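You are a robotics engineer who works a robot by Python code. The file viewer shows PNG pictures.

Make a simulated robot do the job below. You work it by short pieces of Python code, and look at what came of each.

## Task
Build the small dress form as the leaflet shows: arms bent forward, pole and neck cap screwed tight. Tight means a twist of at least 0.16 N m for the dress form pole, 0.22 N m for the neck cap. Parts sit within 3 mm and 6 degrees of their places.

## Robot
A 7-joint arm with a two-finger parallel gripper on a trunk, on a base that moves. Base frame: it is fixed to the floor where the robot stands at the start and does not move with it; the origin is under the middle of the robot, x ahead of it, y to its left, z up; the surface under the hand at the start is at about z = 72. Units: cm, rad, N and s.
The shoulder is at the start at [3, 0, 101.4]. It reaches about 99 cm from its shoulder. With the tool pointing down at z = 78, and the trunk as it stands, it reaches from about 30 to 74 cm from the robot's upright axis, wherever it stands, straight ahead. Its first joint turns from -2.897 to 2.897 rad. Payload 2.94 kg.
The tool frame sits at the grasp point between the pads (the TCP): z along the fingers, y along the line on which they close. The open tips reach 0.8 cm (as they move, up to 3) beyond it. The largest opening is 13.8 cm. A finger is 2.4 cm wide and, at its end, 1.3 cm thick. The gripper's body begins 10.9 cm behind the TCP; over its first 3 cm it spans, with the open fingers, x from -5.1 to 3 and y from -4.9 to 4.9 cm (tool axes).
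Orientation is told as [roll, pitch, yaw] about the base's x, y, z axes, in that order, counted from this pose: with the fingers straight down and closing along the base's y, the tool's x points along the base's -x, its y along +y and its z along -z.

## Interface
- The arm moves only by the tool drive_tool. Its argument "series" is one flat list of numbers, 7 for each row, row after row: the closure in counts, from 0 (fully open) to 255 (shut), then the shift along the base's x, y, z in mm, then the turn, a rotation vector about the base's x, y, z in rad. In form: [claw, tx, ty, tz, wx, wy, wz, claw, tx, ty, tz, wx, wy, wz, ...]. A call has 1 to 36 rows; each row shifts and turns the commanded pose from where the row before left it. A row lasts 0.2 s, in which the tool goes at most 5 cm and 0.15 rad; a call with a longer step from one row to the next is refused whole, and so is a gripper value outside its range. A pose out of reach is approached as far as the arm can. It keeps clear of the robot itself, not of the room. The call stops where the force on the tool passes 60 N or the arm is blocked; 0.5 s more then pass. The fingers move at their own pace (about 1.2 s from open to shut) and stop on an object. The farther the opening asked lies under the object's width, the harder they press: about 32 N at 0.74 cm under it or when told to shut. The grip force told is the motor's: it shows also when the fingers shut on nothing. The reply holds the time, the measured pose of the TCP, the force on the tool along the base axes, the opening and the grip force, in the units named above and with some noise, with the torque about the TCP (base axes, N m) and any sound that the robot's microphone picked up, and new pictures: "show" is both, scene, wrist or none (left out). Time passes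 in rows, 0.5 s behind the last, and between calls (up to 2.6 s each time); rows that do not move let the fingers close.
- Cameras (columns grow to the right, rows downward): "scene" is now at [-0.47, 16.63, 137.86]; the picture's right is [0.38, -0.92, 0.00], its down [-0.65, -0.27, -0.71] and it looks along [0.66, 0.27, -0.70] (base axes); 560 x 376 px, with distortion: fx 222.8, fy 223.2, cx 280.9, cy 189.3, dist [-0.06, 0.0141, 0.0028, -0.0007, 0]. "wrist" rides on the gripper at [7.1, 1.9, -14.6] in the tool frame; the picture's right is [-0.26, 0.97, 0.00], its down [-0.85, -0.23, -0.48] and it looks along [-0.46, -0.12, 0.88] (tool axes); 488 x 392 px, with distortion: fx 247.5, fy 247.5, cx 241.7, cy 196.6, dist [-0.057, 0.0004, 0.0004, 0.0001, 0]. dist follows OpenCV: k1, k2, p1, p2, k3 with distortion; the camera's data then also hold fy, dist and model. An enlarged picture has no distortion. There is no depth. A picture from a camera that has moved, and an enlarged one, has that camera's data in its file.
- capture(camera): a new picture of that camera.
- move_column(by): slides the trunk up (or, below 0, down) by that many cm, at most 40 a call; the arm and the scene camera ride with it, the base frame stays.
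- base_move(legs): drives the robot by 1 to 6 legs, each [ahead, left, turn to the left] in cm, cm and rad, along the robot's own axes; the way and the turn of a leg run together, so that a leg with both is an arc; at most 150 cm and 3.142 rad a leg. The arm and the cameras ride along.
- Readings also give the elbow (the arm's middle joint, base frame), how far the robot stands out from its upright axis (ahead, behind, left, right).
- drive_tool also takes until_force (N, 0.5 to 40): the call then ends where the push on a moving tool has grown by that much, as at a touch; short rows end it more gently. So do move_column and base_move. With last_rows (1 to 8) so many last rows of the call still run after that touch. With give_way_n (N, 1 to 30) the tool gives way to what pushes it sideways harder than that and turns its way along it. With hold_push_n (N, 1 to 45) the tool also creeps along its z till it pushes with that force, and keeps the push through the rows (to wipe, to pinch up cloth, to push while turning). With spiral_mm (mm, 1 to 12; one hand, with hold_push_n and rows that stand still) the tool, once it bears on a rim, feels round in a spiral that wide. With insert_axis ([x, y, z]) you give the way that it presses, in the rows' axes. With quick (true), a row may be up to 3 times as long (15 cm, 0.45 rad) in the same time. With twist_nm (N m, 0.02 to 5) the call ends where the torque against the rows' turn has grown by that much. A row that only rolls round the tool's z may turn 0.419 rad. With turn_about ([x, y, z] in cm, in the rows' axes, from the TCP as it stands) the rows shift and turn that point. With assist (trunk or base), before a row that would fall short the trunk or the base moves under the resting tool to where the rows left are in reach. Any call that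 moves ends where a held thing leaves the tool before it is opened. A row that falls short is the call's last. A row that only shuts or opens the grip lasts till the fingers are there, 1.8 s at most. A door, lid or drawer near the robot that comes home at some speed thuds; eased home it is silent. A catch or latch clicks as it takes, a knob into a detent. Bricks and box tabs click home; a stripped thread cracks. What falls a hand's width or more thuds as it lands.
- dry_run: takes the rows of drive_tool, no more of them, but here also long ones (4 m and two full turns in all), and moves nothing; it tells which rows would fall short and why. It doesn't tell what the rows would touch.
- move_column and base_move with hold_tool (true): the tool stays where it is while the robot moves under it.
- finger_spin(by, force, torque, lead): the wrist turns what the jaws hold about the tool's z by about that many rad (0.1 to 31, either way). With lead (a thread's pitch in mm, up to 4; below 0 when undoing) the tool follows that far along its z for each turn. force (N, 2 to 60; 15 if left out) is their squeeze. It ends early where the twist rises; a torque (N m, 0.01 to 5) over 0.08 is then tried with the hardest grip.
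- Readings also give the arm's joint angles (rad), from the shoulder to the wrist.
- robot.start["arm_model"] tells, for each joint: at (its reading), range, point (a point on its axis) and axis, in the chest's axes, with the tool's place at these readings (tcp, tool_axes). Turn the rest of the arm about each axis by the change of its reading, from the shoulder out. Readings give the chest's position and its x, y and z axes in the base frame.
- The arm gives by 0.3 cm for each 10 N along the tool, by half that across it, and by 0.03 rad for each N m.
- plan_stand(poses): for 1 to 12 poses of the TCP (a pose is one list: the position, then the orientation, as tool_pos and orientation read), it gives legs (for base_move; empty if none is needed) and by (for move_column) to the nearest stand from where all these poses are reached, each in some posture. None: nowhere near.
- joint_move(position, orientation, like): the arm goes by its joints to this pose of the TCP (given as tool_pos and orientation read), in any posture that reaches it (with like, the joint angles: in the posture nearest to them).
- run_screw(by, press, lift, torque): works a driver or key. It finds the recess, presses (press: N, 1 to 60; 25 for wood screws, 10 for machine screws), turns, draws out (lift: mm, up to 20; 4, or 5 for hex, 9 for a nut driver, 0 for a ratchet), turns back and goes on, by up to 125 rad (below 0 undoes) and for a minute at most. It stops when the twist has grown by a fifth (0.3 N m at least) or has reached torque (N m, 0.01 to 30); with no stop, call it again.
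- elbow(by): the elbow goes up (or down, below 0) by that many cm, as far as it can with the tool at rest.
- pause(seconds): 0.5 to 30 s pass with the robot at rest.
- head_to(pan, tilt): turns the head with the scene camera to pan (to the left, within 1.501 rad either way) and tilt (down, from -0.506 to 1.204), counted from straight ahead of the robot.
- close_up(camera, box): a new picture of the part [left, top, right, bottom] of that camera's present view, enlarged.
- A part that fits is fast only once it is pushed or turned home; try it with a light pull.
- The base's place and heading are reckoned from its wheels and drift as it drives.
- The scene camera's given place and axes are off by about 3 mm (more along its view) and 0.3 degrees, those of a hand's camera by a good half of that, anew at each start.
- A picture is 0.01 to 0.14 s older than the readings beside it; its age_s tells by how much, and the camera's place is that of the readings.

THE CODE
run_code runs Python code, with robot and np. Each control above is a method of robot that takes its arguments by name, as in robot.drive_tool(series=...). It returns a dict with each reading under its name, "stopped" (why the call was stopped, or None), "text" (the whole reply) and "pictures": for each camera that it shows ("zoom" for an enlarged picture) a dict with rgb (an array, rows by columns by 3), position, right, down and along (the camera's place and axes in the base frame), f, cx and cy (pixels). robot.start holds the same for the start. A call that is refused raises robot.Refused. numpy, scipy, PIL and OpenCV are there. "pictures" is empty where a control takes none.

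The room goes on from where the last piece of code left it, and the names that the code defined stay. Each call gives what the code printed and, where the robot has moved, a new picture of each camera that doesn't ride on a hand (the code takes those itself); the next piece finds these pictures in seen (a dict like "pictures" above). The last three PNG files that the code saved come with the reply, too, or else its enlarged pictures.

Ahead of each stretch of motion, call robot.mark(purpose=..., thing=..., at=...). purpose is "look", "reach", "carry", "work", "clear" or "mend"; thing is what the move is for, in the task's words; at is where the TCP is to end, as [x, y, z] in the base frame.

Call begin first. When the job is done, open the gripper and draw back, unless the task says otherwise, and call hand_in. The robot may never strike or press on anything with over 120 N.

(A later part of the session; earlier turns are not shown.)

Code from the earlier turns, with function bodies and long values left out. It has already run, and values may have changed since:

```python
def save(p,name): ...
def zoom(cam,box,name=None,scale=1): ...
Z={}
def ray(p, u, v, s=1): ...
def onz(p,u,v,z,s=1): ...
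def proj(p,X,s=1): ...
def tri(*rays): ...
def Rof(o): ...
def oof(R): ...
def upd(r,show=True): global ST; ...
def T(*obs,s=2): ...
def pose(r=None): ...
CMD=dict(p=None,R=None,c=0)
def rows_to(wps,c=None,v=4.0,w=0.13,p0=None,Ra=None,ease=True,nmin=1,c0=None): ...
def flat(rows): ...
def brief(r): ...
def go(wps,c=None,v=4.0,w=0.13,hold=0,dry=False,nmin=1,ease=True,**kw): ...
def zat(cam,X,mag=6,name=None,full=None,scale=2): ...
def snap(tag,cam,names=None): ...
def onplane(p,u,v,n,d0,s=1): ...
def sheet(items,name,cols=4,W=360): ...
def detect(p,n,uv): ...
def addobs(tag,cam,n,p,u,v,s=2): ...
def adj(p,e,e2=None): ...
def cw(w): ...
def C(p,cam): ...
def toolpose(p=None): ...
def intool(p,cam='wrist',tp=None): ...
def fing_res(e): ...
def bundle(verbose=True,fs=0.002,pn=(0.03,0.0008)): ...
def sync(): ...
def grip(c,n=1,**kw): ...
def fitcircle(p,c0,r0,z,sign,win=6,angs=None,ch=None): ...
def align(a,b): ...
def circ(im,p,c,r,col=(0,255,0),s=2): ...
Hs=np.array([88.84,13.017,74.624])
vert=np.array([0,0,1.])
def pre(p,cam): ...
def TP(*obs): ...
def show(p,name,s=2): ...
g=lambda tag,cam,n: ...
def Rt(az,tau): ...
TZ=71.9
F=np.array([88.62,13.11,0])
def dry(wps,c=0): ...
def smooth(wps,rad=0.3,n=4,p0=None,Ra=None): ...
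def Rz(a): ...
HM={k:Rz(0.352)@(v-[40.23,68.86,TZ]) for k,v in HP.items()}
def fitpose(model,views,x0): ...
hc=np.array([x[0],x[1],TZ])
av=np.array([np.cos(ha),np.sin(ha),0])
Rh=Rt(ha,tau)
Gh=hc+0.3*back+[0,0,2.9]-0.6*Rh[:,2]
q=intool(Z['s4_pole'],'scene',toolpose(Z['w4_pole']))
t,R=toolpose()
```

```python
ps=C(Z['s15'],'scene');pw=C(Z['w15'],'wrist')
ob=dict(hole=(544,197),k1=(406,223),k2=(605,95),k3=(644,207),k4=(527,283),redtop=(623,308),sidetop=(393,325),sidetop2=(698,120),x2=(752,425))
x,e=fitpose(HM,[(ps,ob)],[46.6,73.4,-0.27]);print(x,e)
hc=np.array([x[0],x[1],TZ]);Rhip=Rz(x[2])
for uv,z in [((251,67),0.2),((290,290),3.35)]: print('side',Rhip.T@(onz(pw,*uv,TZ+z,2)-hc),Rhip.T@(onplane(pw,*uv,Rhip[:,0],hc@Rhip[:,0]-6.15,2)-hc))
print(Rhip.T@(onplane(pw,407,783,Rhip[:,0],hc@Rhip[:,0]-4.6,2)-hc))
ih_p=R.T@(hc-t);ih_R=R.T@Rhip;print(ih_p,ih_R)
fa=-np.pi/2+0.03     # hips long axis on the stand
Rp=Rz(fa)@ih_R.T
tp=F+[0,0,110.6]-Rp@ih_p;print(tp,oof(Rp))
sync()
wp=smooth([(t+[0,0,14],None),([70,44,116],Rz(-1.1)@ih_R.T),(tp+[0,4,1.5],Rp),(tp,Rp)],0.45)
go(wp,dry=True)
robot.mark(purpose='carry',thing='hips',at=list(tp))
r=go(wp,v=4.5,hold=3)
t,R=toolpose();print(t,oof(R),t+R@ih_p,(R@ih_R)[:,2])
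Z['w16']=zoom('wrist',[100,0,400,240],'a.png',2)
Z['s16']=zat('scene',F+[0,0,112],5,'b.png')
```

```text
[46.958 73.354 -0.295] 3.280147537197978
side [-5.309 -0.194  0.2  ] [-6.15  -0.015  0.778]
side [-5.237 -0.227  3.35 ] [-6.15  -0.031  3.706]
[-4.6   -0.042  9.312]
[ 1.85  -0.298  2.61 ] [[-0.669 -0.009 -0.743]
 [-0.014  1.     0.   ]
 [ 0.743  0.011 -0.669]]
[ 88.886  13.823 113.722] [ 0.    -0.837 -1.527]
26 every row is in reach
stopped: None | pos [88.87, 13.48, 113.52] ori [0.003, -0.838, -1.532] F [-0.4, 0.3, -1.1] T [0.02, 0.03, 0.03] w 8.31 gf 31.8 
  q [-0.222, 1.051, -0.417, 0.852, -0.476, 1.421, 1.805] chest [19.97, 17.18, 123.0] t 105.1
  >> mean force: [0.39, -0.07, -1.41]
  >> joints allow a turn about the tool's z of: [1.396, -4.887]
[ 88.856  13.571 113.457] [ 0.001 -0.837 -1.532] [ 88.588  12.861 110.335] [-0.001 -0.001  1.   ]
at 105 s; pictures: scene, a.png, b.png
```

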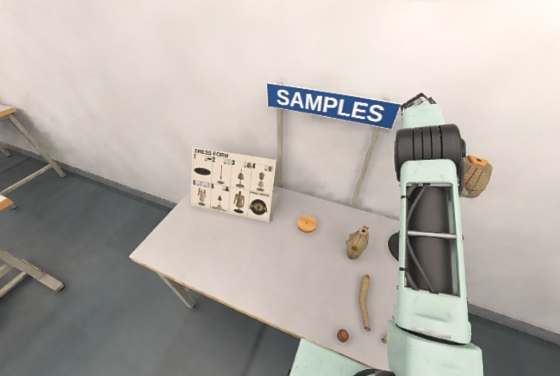

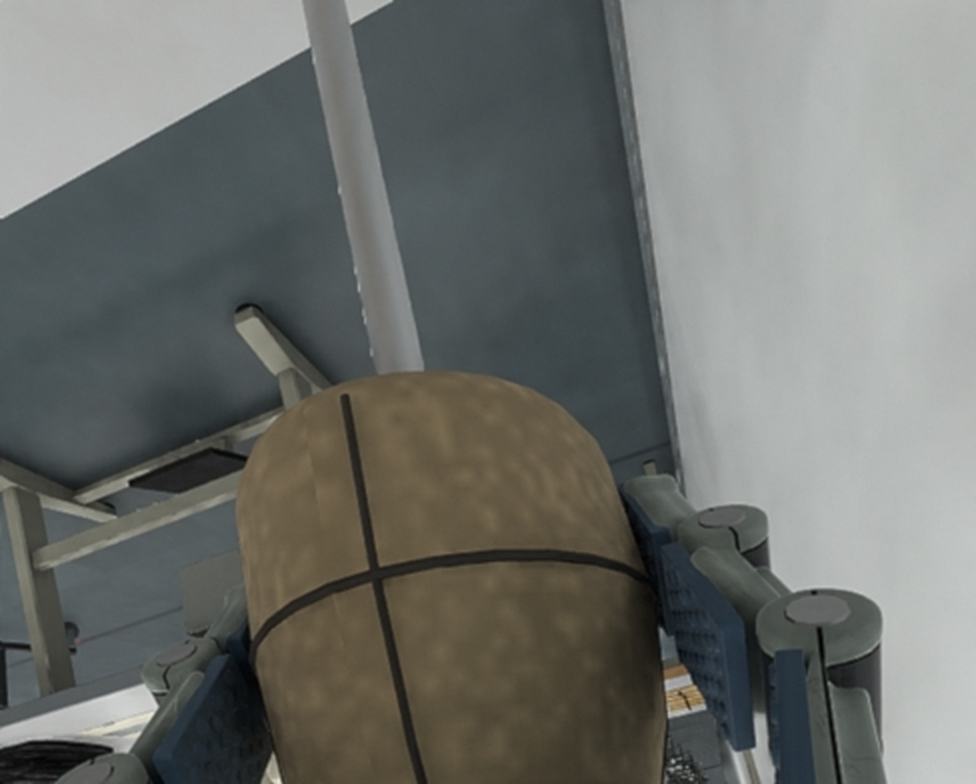

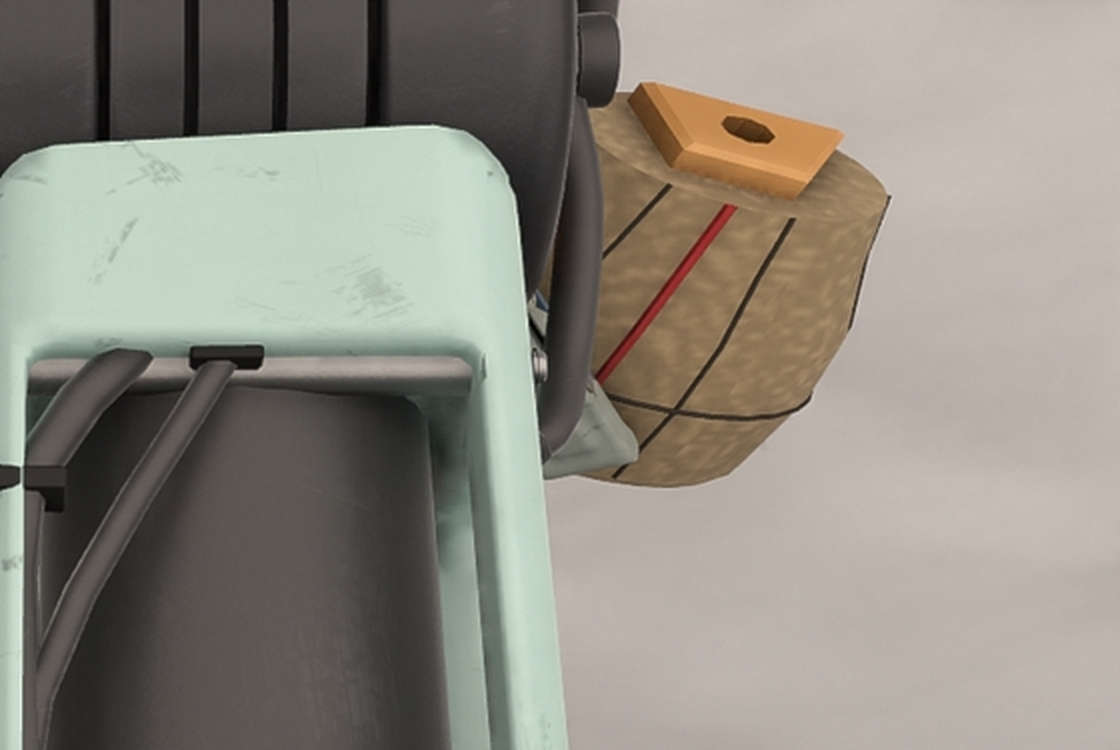

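```python
ps=C(Z['s16'],'scene');pw=C(Z['w16'],'wrist')
hb=t+R@ih_p;Rn=R@ih_R
# pole in the wrist picture
for uv in [(324.5,2),(397.5,360)]: print('pole',onplane(pw,*uv,[0,1,0],13.11,2))
for uv,x_ in [((345,396),-5.9),((376,574),-6.04),((423,783),-5.0)]: print('side',Rn.T@(onplane(pw,*uv,Rn[:,0],hb@Rn[:,0]+x_,2)-hb))
q0=intool(Z['w15']);q1=intool(Z['w16'])
print('slip px',proj(q1,ray(q0,251,67,2)[0]+10*ray(q0,251,67,2)[1],2),proj(q1,ray(q0,290,290,2)[0]+10*ray(q0,290,290,2)[1],2))
M=dict(hole=([0,0,11.25],(748,129)),redtop=([0,-2.94,10.32],(731,207)),x2=([2.29,-3.54,3.38],(673,412)),b2=([2.26,-3.5,0.22],(614,477)),sidetop2=([4.05,0,10.35],(890,196)),k1=([-2.61,1.54,11.06],(641,83)),k2=([2.61,1.54,11.06],(844,134)))
o=ps['position'];lat=np.cross(vert,Hs-o);lat/=np.linalg.norm(lat);print(lat,'hips-pole lateral by kinematics',(hb-Hs)@lat,(F-Hs)@lat)
for k,(m,uv) in M.items():
    X=hb+Rn@m;o,d=ray(ps,*uv,2);Y=o+d*((X-o)@d);print(k,(Y-X),'lateral axis offset from pole',(Y-Rn@m-Hs)@lat)
```

```text
pole [88.755 13.11  94.71 ]
pole [ 88.749  13.11  106.511]
side [-5.9   -0.066  0.622]
side [-6.04  -0.054  3.665]
side [-5.    -0.141  6.625]
slip px [344.744 395.176] [375.99  573.829]
[ 0.272  0.962 -0.   ] hips-pole lateral by kinematics -0.21832033347464277 0.029766450306650687
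hole [ 0.078 -0.106  0.211] lateral axis offset from pole -0.2995239780253981
redtop [ 0.055 -0.138  0.174] lateral axis offset from pole -0.3357587559747495
x2 [ 0.052 -0.123  0.142] lateral axis offset from pole -0.3223147921094128
b2 [ 0.092 -0.172  0.213] lateral axis offset from pole -0.3592883153616876
sidetop2 [ 0.085 -0.106  0.229] lateral axis offset from pole -0.2974897184328258
k1 [ 0.061 -0.078  0.157] lateral axis offset from pole -0.2772538941140764
k2 [ 0.096 -0.076  0.235] lateral axis offset from pole -0.2653738812739224
at 105 s; pictures: none, as the robot has not moved
```

```python
sync();p0=CMD['p'].copy()
robot.mark(purpose='carry',thing='hips',at=[p0[0]+0.2,p0[1]+0.25,84])
r=go([(p0+[0.2,0.27,-1.0],None)],v=0.6)
def hipcheck():
    global t,R
    t,R=toolpose();print(t,oof(R),t+R@ih_p,(R@ih_R)[:,2])
    Z['w16']=zoom('wrist',[100,0,400,240],'a.png',2)
    Z['s16']=zat('scene',t+R@ih_p+[0,0,3],5,'b.png')
hipcheck()
```

```text
stopped: None | pos [88.99, 13.81, 112.57] ori [-0.002, -0.84, -1.529] F [-0.2, 0.1, -1.1] T [0.0, 0.06, 0.02] w 8.31 gf 32.1 
  q [-0.222, 1.075, -0.414, 0.833, -0.473, 1.422, 1.813] chest [19.95, 17.19, 123.0] t 106.3
  >> joints allow a turn about the tool's z of: [1.396, -4.887]
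[ 89.011  13.939 112.601] [ 0.002 -0.839 -1.531] [ 88.747  13.222 109.48 ] [-0.001  0.001  1.   ]
at 106 s; pictures: scene, a.png, b.png
```

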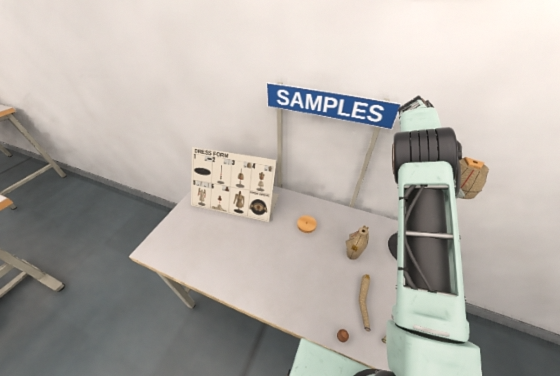

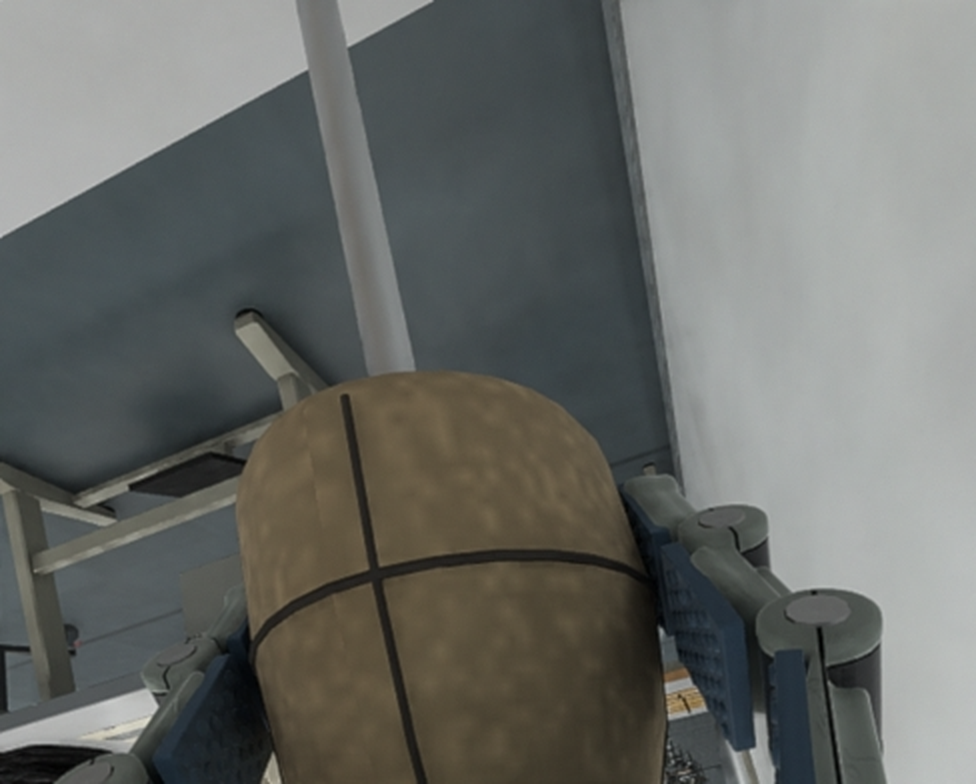

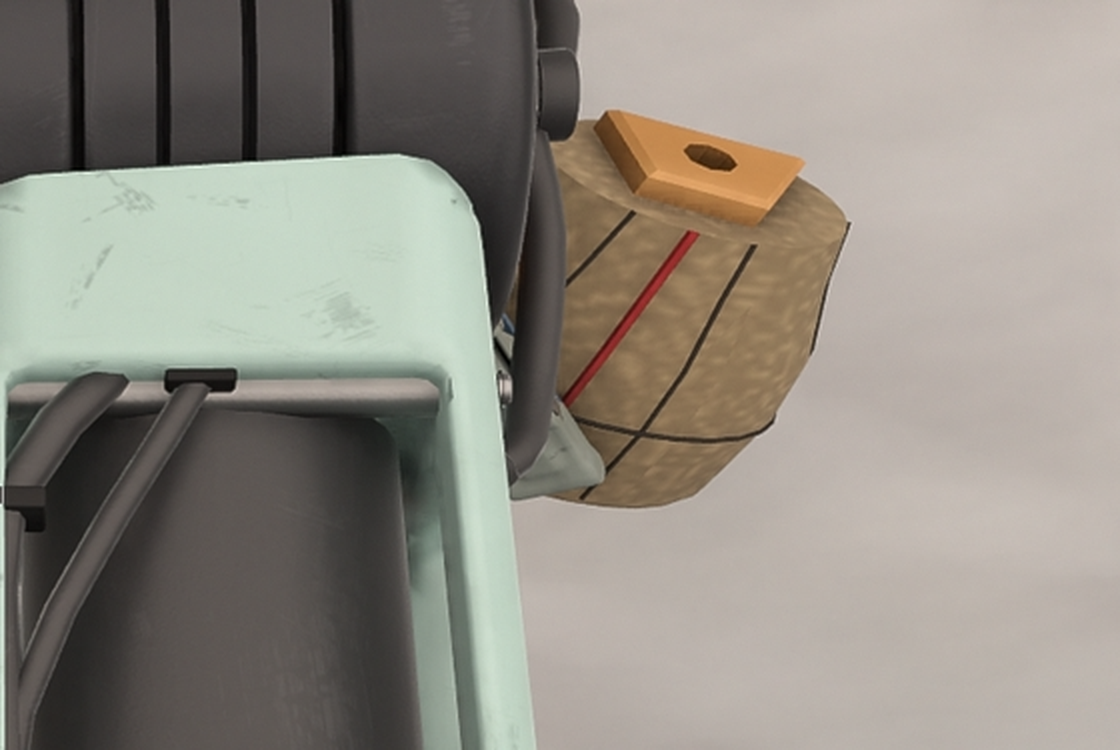

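```python
ps=C(Z['s16'],'scene');pw=C(Z['w16'],'wrist');hb=t+R@ih_p;Rn=R@ih_R
px=onplane(pw,388,360,[0,1,0],13.11,2);print(px,hb)
ls=[]
for k,uv in dict(hole=(711,156),redtop=(693,233),x2=(639,434),b2=(583,498)).items():
    m=M[k][0];X=hb+Rn@m;o,d=ray(ps,*uv,2);Y=o+d*((X-o)@d);ls.append((Y-Rn@m-Hs)@lat)
print(np.array(ls))
if abs(np.mean(ls))<0.12 and abs(px[0]-hb[0]+0.05)<0.12:
    sync();r=go([(CMD['p']+[0,0,-6],None)],v=0.3,ease=False,until_force=4)
    hipcheck()
```

```text
[ 88.646  13.11  105.333] [ 88.747  13.222 109.48 ]
[0.138 0.121 0.128 0.069]
stopped: None | pos [89.05, 13.87, 106.56] ori [-0.002, -0.84, -1.529] F [0.6, 0.4, -1.2] T [0.02, 0.02, 0.02] w 8.31 gf 32.1 
  q [-0.225, 1.152, -0.414, 0.864, -0.463, 1.344, 1.881] chest [19.95, 17.19, 123.0] t 110.7
  >> joints allow a turn about the tool's z of: [1.222, -5.061]
[ 89.132  13.976 106.455] [ 0.002 -0.837 -1.531] [ 88.868  13.265 103.333] [-0.001 -0.     1.   ]
at 111 s; pictures: scene, a.png, b.png
```

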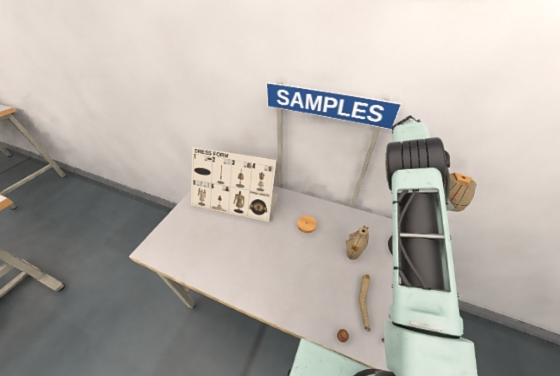

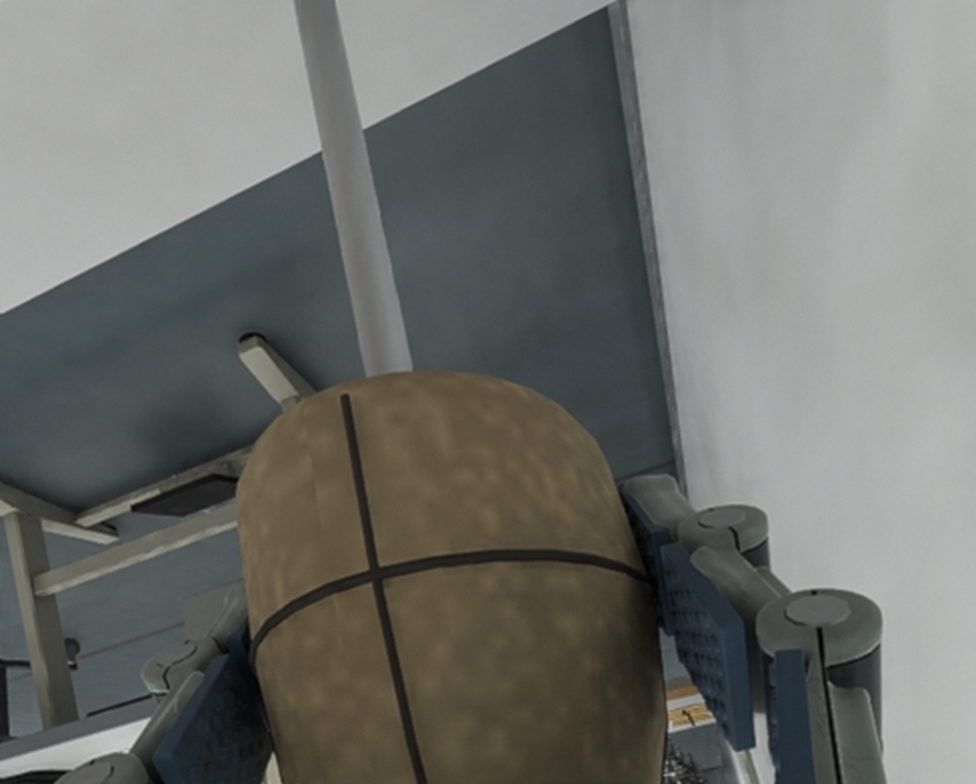

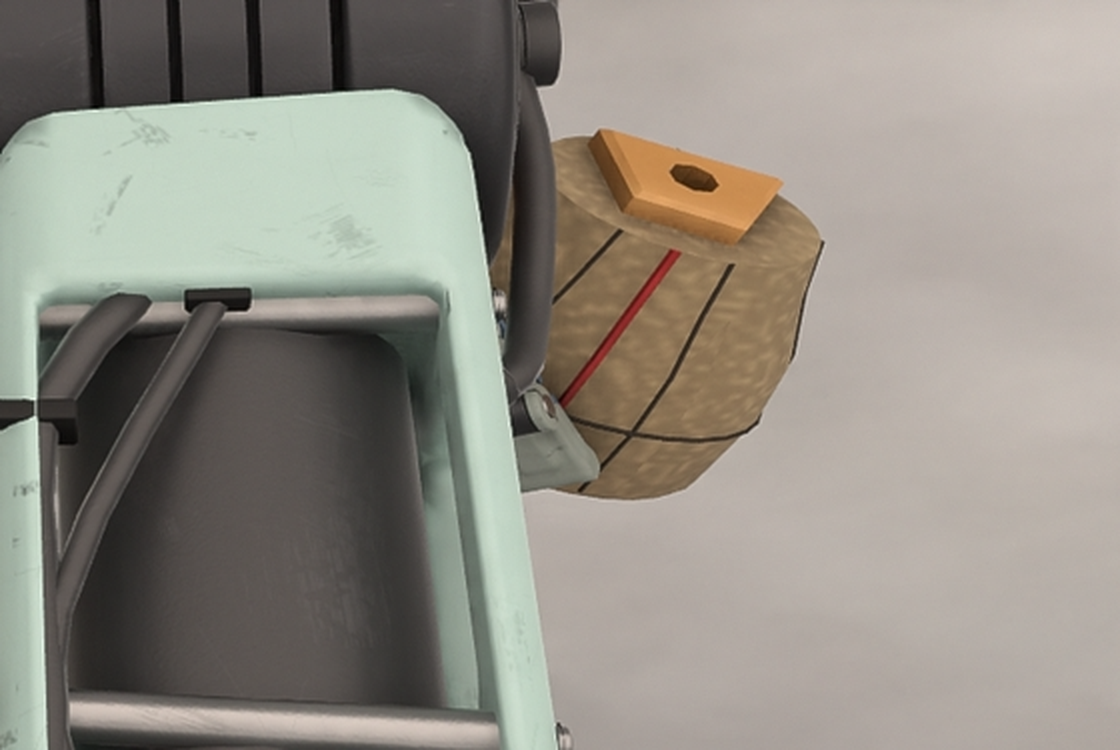

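```python
sync();p0=CMD['p'].copy()
r=go([(p0+[-0.1,-0.08,-3],None),(p0+[-0.15,-0.1,-23.5],None)],v=1.0,ease=False,until_force=6)
hipcheck()
```

```text
stopped: stopped in row 24: the force on the tool changed by as much as was asked; the commanded pose now lies on the row's line, as far along as the tool got | pos [89.0, 13.66, 84.1] ori [-0.002, -0.839, -1.527] F [1.0, 0.3, 0.7] T [0.02, 0.09, 0.02] w 8.31 gf 31.7 
  q [-0.164, 1.627, -0.403, 0.532, -0.415, 1.271, 2.03] chest [19.95, 17.2, 123.0] t 120.6
  >> joints allow a turn about the tool's z of: [1.047, -5.061]
  >> stopped in row 24: the force on the tool changed by as much as was asked; the commanded pose now lies on the row's line, as far along as the tool got
[89.043 13.876 84.125] [-0.002 -0.839 -1.528] [88.77  13.157 81.005] [0.002 0.002 1.   ]
at 121 s; pictures: scene, a.png, b.png
```

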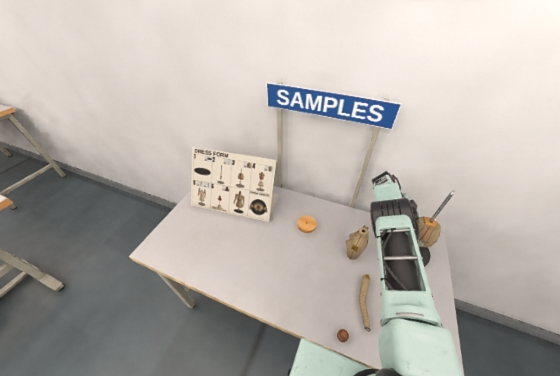

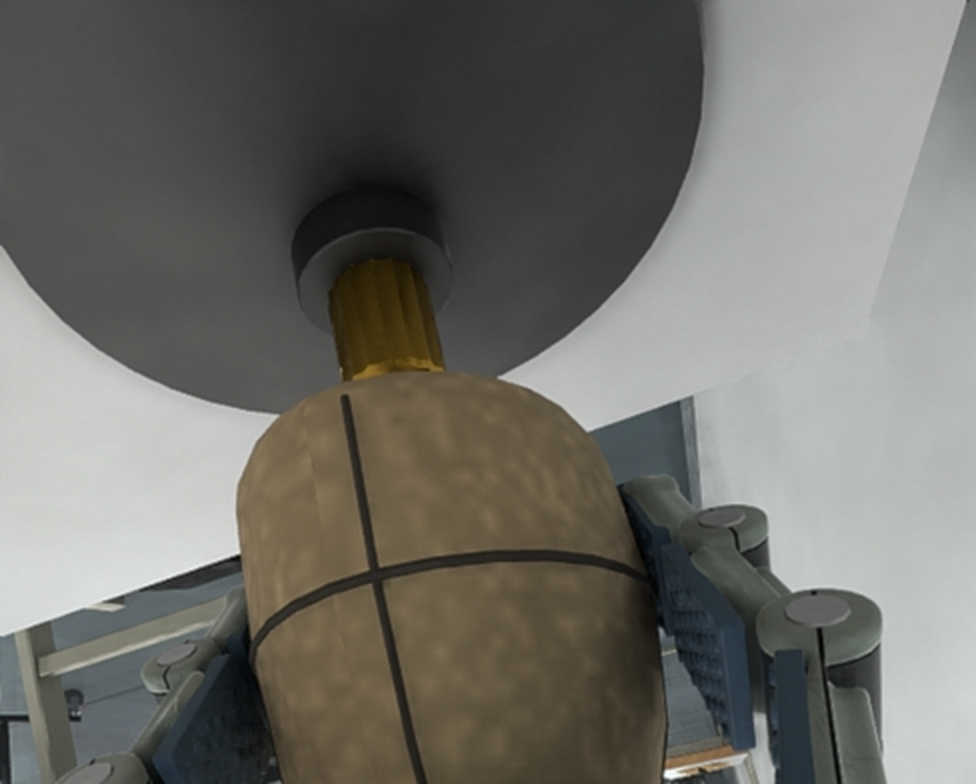

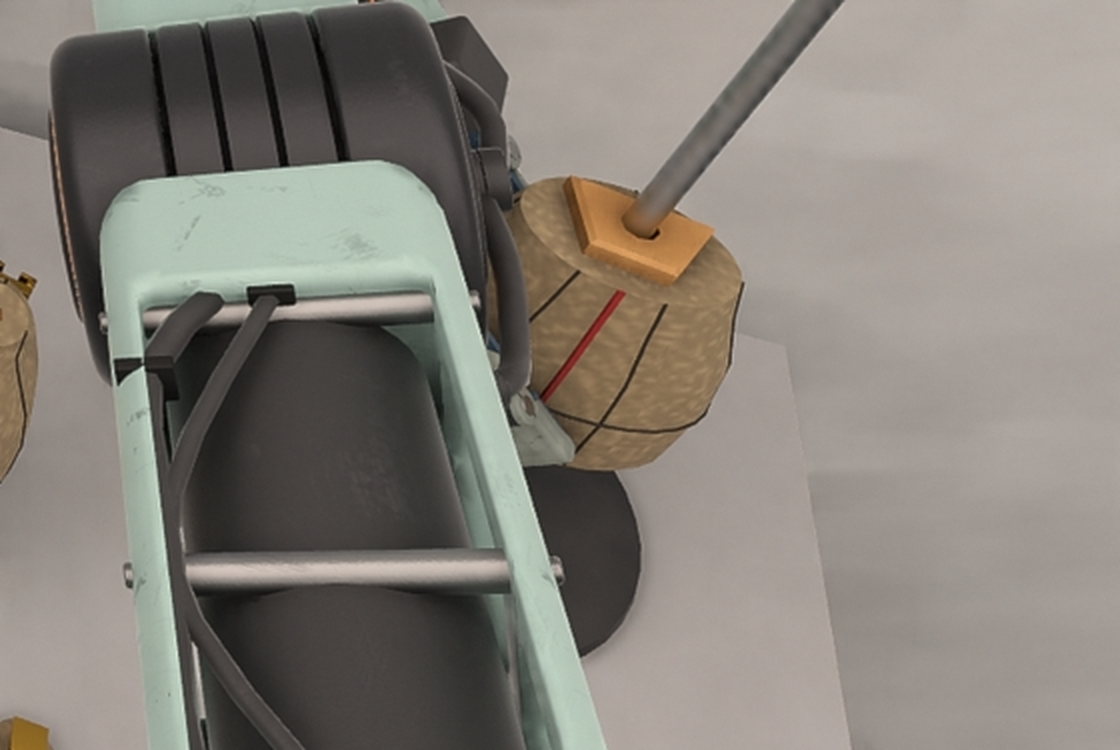

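```python
ca=-0.047;cc=np.array([74.25,33.48,TZ]);tc=np.radians(55)
Rc=Rt(ca-np.pi/2,tc);Gc=cc+[0,0,5.6]-0.4*Rc[:,2];fw=Rz(ca)@[0,1,0]
sync()
w1=smooth([([88.9,15,88],None),([87.5,20,95],None)],0.4)
w2=[([77,38,96],Rc),(Gc+9*fw+[0,0,6],Rc)]
Rc2=Rt(0.04,tc)
dry([w1[-1]]+w2+[(Gc,Rc),(Gc+[0,0,20],Rc),([80,22,116],Rt(-0.5,tc)),(F+[0,0,117],Rc2),(F+[0,0,97],Rc2),(F+[-10,0,101],Rc2)])
robot.mark(purpose='clear',thing='hips',at=[87.5,20,95])
r=grip(cw(12.3))
r=go(w1,v=3,ease=False)
robot.mark(purpose='reach',thing='chest',at=list(Gc))
r=go(smooth(w2,0.4),v=4)
t,R=toolpose();print(t,oof(R))
Z['w17']=zoom('wrist',[90,60,400,310],'a.png',2)
Z['s17']=zat('scene',F+[0,0,92],4,'b.png')
Z['s17c']=zat('scene',cc+[0,0,8],6,'c.png')
```

```text
would fall short: row 3, 4 (row 3: the arm is stretched; short by 8.6 cm and 0.0 rad; another posture of the arm reaches the last pose; with assist the robot looks for a place from which the rows are in reach)
stopped: None | pos [88.98, 13.66, 84.1] ori [-0.003, -0.839, -1.527] F [-0.1, -0.3, 0.8] T [0.03, -0.01, -0.01] w 12.23 gf 0.0 
  q [-0.164, 1.628, -0.403, 0.531, -0.415, 1.271, 2.03] chest [19.94, 17.19, 123.0] t 121.3
  >> mean force: [0.63, -0.16, 0.21]
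  >> joints allow a turn about the tool's z of: [1.047, -5.061]
stopped: None | pos [87.27, 19.76, 95.09] ori [0.003, -0.837, -1.526] F [0.2, 0.1, -0.5] T [0.02, -0.01, -0.02] w 12.23 gf 0.1 
  q [-0.309, 1.344, -0.412, 0.817, -0.407, 1.302, 2.035] chest [19.94, 17.18, 123.0] t 122.8
  >> joints allow a turn about the tool's z of: [1.047, -5.236]
stopped: None | pos [75.46, 39.69, 90.7] ori [0.002, -0.952, -1.621] F [-0.3, 0.3, -0.4] T [0.01, 0.04, 0.02] w 12.23 gf 0.0 
  q [-0.525, 1.737, -0.314, 0.147, -0.391, 1.909, 2.267] chest [19.92, 17.18, 123.03] t 124.7
  >> out of reach, approached as far as the arm can: row 8 (row 8: the arm is stretched; short by 2.9 cm and 0.0 rad)
  >> joints allow a turn about the tool's z of: [0.698, -5.236]
[75.466 39.824 90.816] [ 0.006 -0.953 -1.622]
at 125 s; pictures: scene, a.png, b.png, c.png
```

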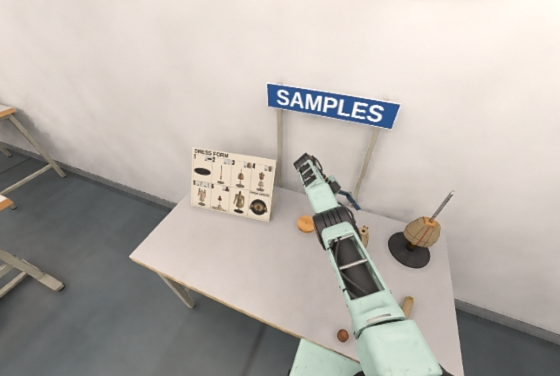

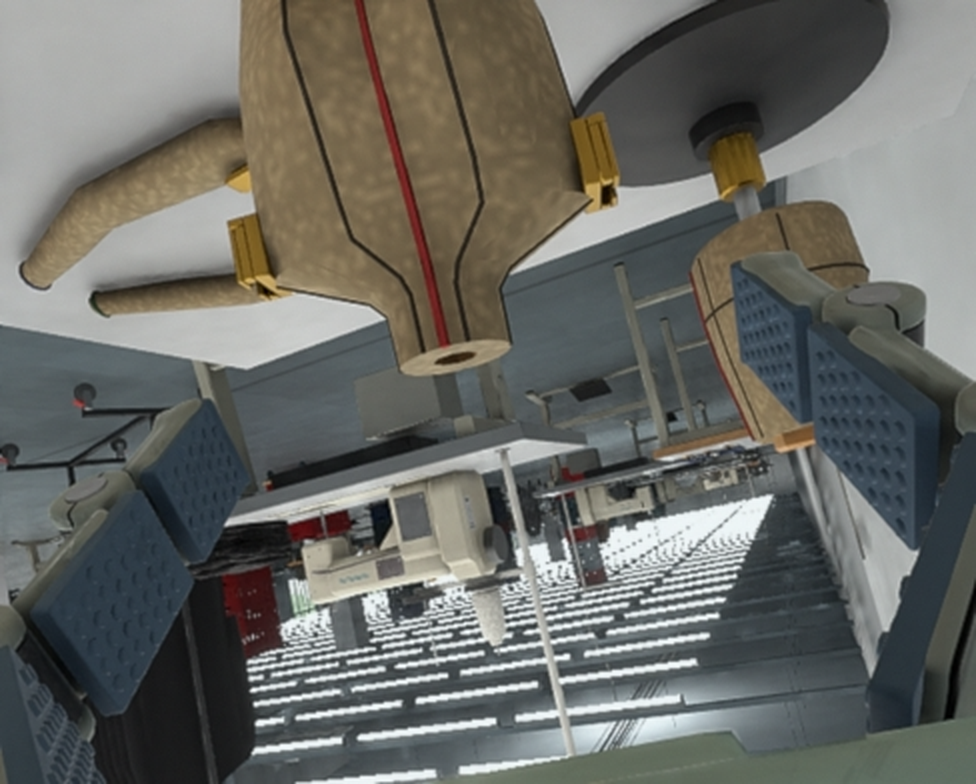

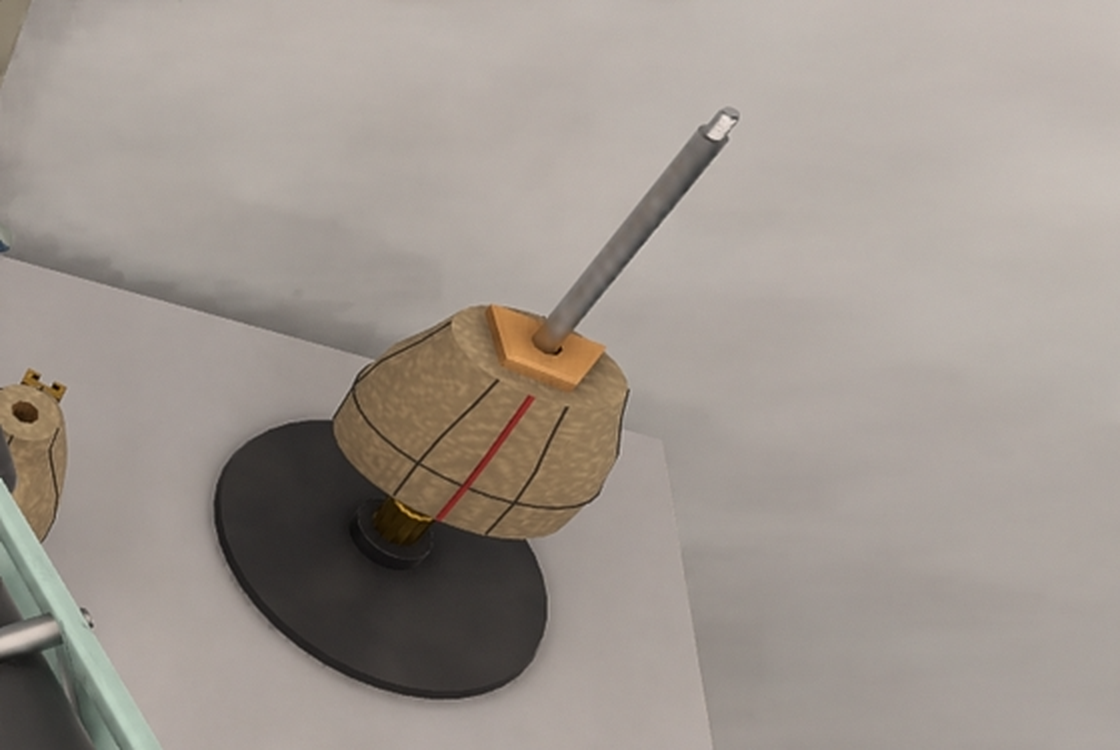

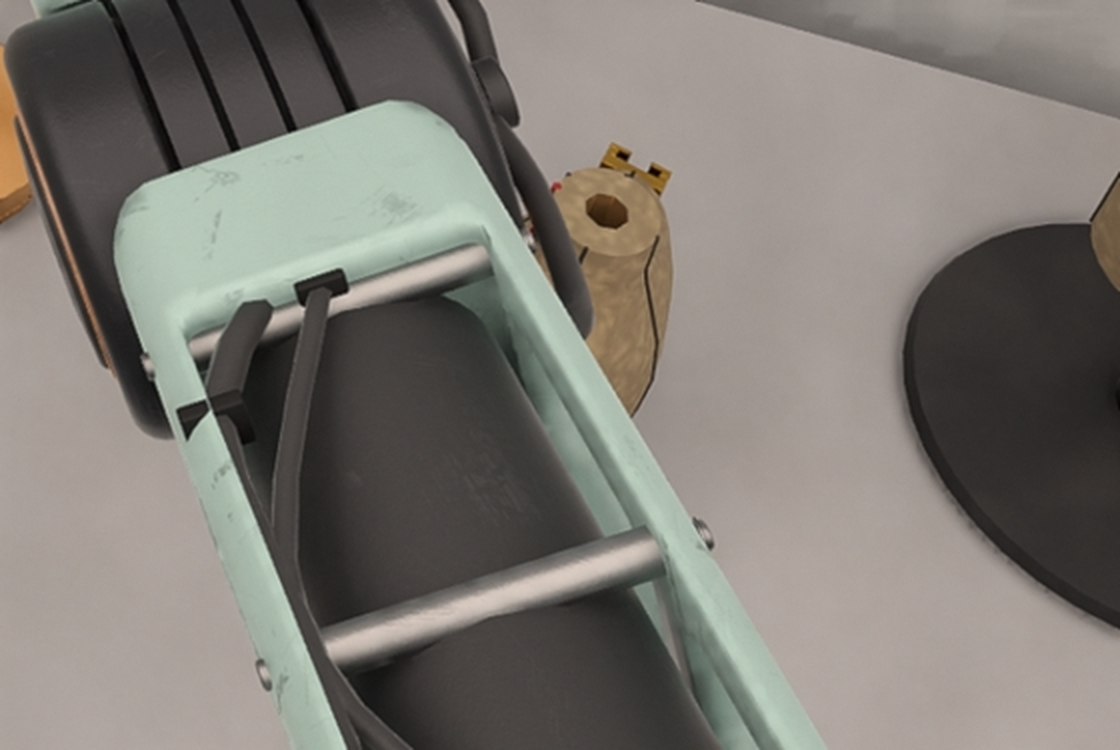

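```python
pw=C(Z['w17'],'wrist');ps=C(Z['s17c'],'scene')
print(tri(ray(pw,456,358,2),ray(ps,606,211,2)))
Z['s17h']=zat('scene',F+[0,0,87],7,'b.png')
Z['s17p']=zat('scene',F+[0,0,104],7)
robot.mark(purpose='reach',thing='chest',at=list(Gc))
r=upd(robot.move_column(by=-10.5),False);brief(r);sync()
t,R=toolpose();print(t,oof(R))
Z['w18']=zoom('wrist',[90,60,400,310],'a.png',2)
dry([(Gc,Rc),(Gc+[0,0,20],Rc),([80,22,116],Rt(-0.5,tc)),(F+[0,0,117],Rc2),(F+[0,0,97],Rc2),(F+[-10,0,101],Rc2)])
```

```text
(array([74.144, 33.468, 88.009]), [0.075, 0.075])
stopped: None | pos [75.58, 39.74, 80.29] ori [0.004, -0.954, -1.618] F [0.5, 0.5, 0.7] T [-0.01, 0.0, 0.01] w 12.23 gf 0.0 
  q [-0.527, 1.733, -0.332, 0.15, -0.375, 1.908, 2.265] chest [19.98, 17.29, 112.5] t 126.5
[75.571 39.723 80.229] [ 0.005 -0.951 -1.619]
every row is in reach
at 127 s; pictures: scene, b.png, a.png
```

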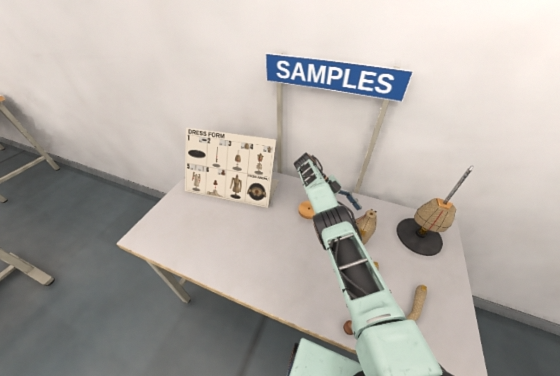

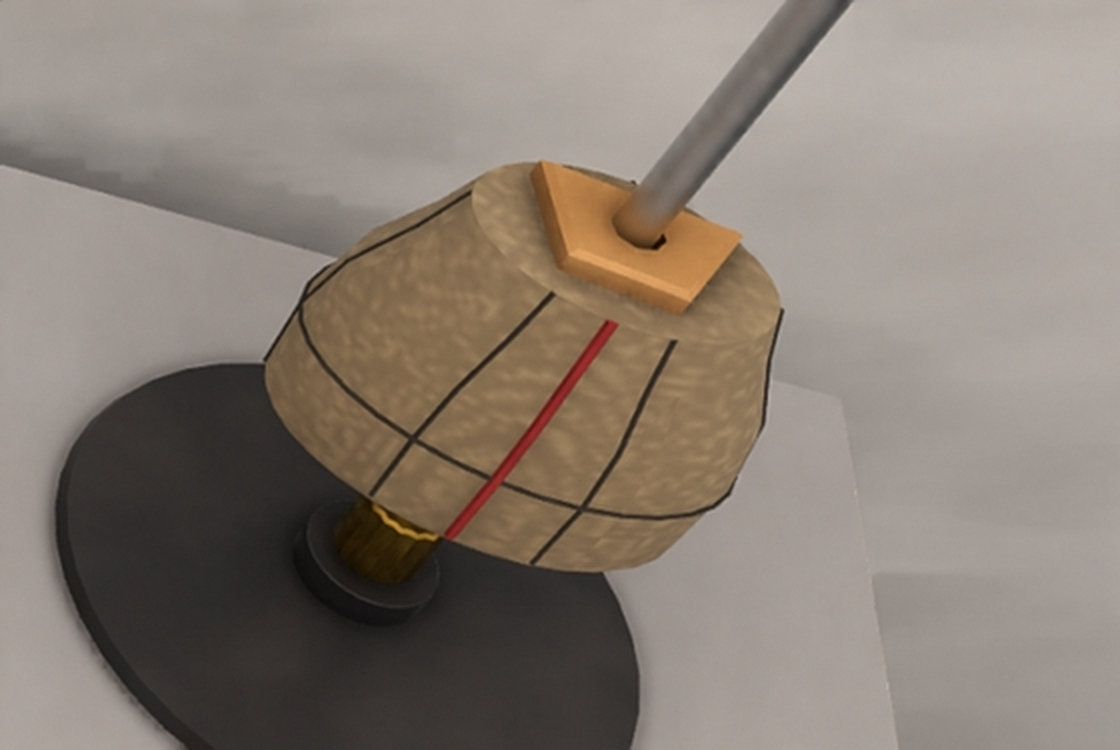

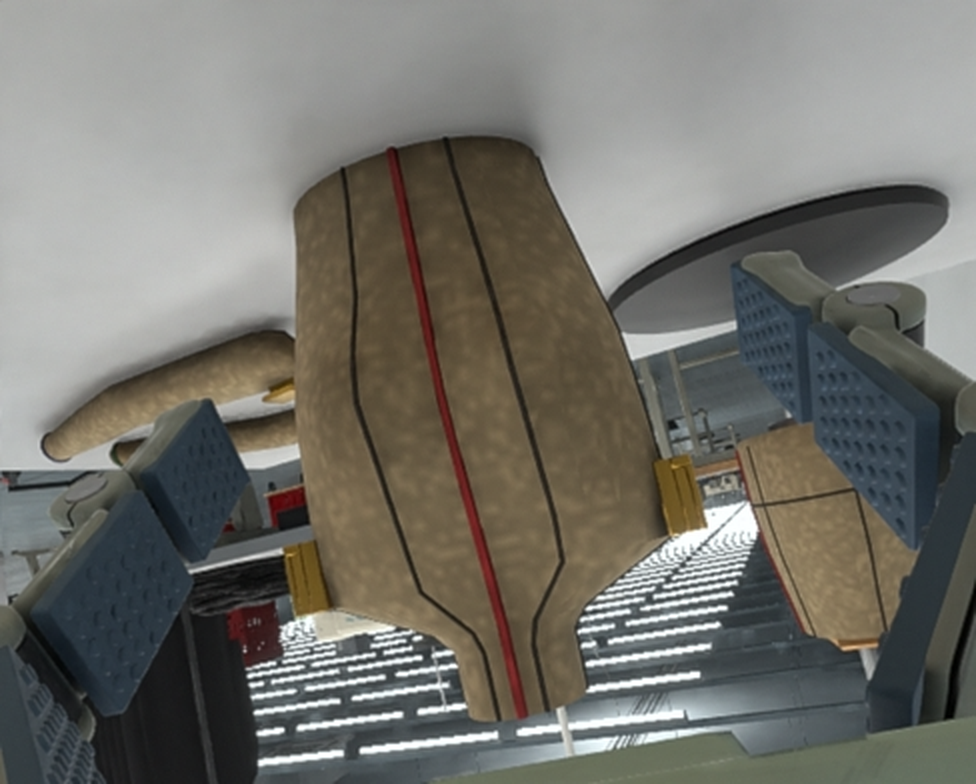

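```python
pw=C(Z['w18'],'wrist');Rch=Rz(ca)
for uv,f_ in [((392,150),2.94),((522,716),1.7)]: print(Rch.T@(onplane(pw,*uv,fw,cc@fw+f_,2)-cc))
Z['s18h']=zat('scene',F+[0,0,87],7);Z['s18p']=zat('scene',F+[0,0,104],7,'c.png')
Gc=cc+[-0.05,0,5.6]-0.4*Rc[:,2]
r=go(smooth([(Gc+3.8*fw+[0,0,1.0],Rc),(Gc,Rc)],0.3),c=cw(11.5),v=2.2)
t,R=toolpose();print(t,oof(R),Gc)
Z['w19']=zoom('wrist',[90,60,400,310],'a.png',2)
Z['s19']=zat('scene',cc+[0,0,8],6,'b.png')
```

```text
[-0.005  2.94   0.135]
[-0.041  1.7   15.85 ]
stopped: None | pos [74.11, 33.99, 77.64] ori [0.003, -0.961, -1.618] F [-0.6, 0.4, 0.3] T [0.01, -0.02, -0.04] w 11.44 gf 0.1 
  q [-0.599, 1.47, -0.363, 0.843, -0.346, 1.506, 2.379] chest [19.98, 17.3, 112.49] t 128.0
  >> joints allow a turn about the tool's z of: [0.698, -5.585]
[74.129 34.02  77.677] [ 0.003 -0.96  -1.619] [74.215 33.807 77.729]
at 128 s; pictures: scene, c.png, a.png, b.png
```

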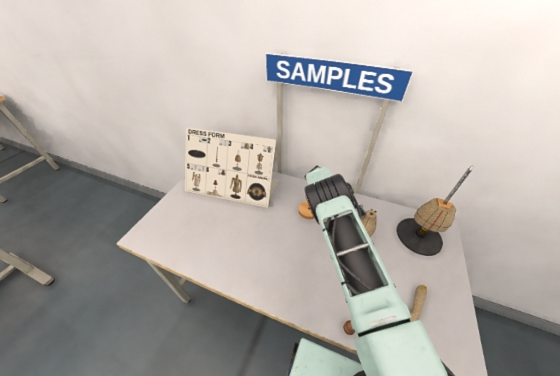

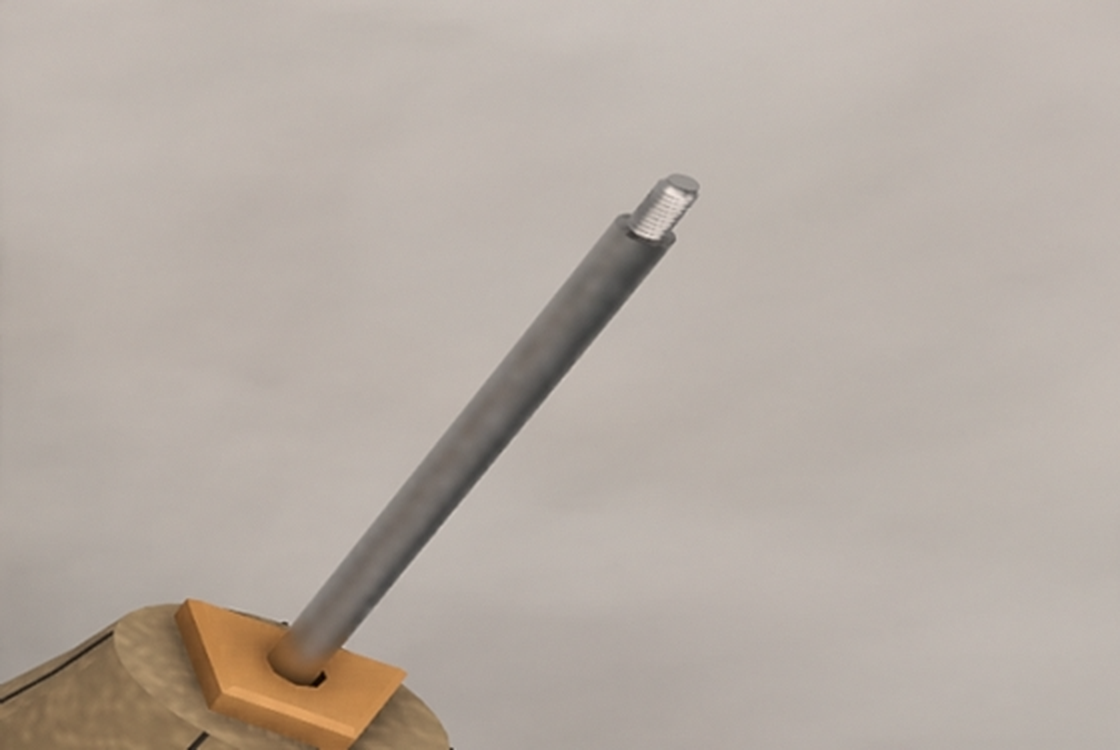

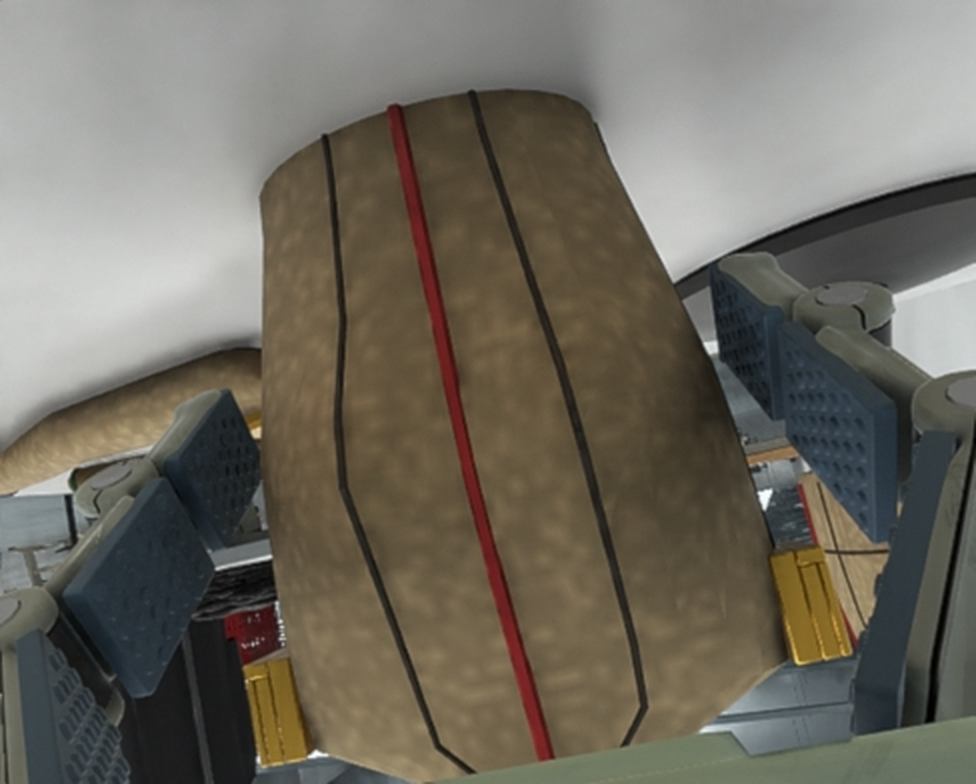

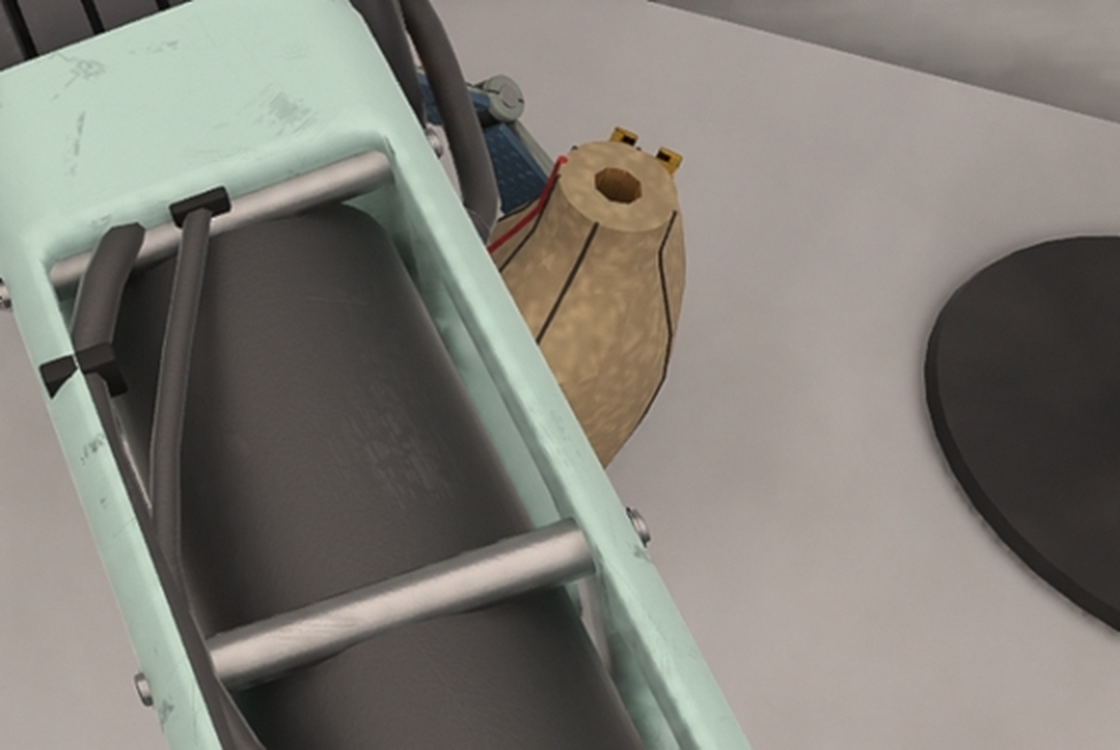

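```python
p17,p18,p19=[C(Z[k],'wrist') for k in('w17','w18','w19')]
KM={}
o19=dict(redbot=(394,107),lbot=(325,136),rbot=(471,92),lbust=(343,484),lsh=(437,747),rsh=(645,708),lslot=(290,658),rslot=(772,554),rslot2=(795,665),lslot2=(310,760))
o18=dict(redbot=(392,150),lbot=(343,168),rbot=(446,139),lbust=(356,400),lsh=(421,592),rsh=(562,562),lslot=(315,541),rslot=(654,460),rslot2=(669,534),lslot2=(329,610))
for k in o19:
    X,e=tri(ray(p18,*o18[k],2),ray(p19,*o19[k],2));print(k,Rch.T@(X-cc),e)
for k,a_ in dict(lsh=(352,240),rsh=(482,201)).items(): X,e=tri(ray(p17,*a_,2),ray(p18,*o18[k],2),ray(p19,*o19[k],2));print(k,Rch.T@(X-cc),e)
r=grip(cw(8.0),2)
t,R=toolpose();print(t,oof(R))
Z['w20']=zoom('wrist',[90,60,400,310],'a.png',2)
Z['s20']=zat('scene',cc+[0,0,8],6,'b.png')
```

```text
redbot [0.173 4.273 0.88 ] [0.033, 0.033]
lbot [-1.243  3.942  0.808] [0.011, 0.011]
rbot [1.49  2.836 0.174] [0.043, 0.043]
lbust [-1.943  4.655  7.131] [0.013, 0.013]
lsh [-2.002  1.968 12.127] [0.028, 0.028]
rsh [ 1.929  1.903 12.145] [0.003, 0.003]
lslot [-5.082  0.835 10.097] [0.007, 0.007]
rslot [ 4.997  1.009 10.014] [0.007, 0.007]
rslot2 [ 4.859  1.177 12.068] [0.017, 0.017]
lslot2 [-4.902  1.2   12.122] [0.005, 0.005]
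lsh [-2.13   1.467 12.216] [0.02, 0.066, 0.053]
rsh [ 1.919  1.577 12.203] [0.014, 0.04, 0.031]
stopped: None | pos [74.14, 34.01, 77.67] ori [0.003, -0.961, -1.617] F [0.3, 0.2, 1.3] T [0.02, 0.0, 0.0] w 10.25 gf 32.1 
  q [-0.597, 1.47, -0.363, 0.843, -0.346, 1.508, 2.379] chest [19.99, 17.29, 112.49] t 128.9
  >> mean force: [0.43, 0.27, 0.27]
  >> joints allow a turn about the tool's z of: [0.698, -5.585]
[74.162 34.041 77.711] [ 0.003 -0.96  -1.618]
at 129 s; pictures: scene, a.png, b.png
```

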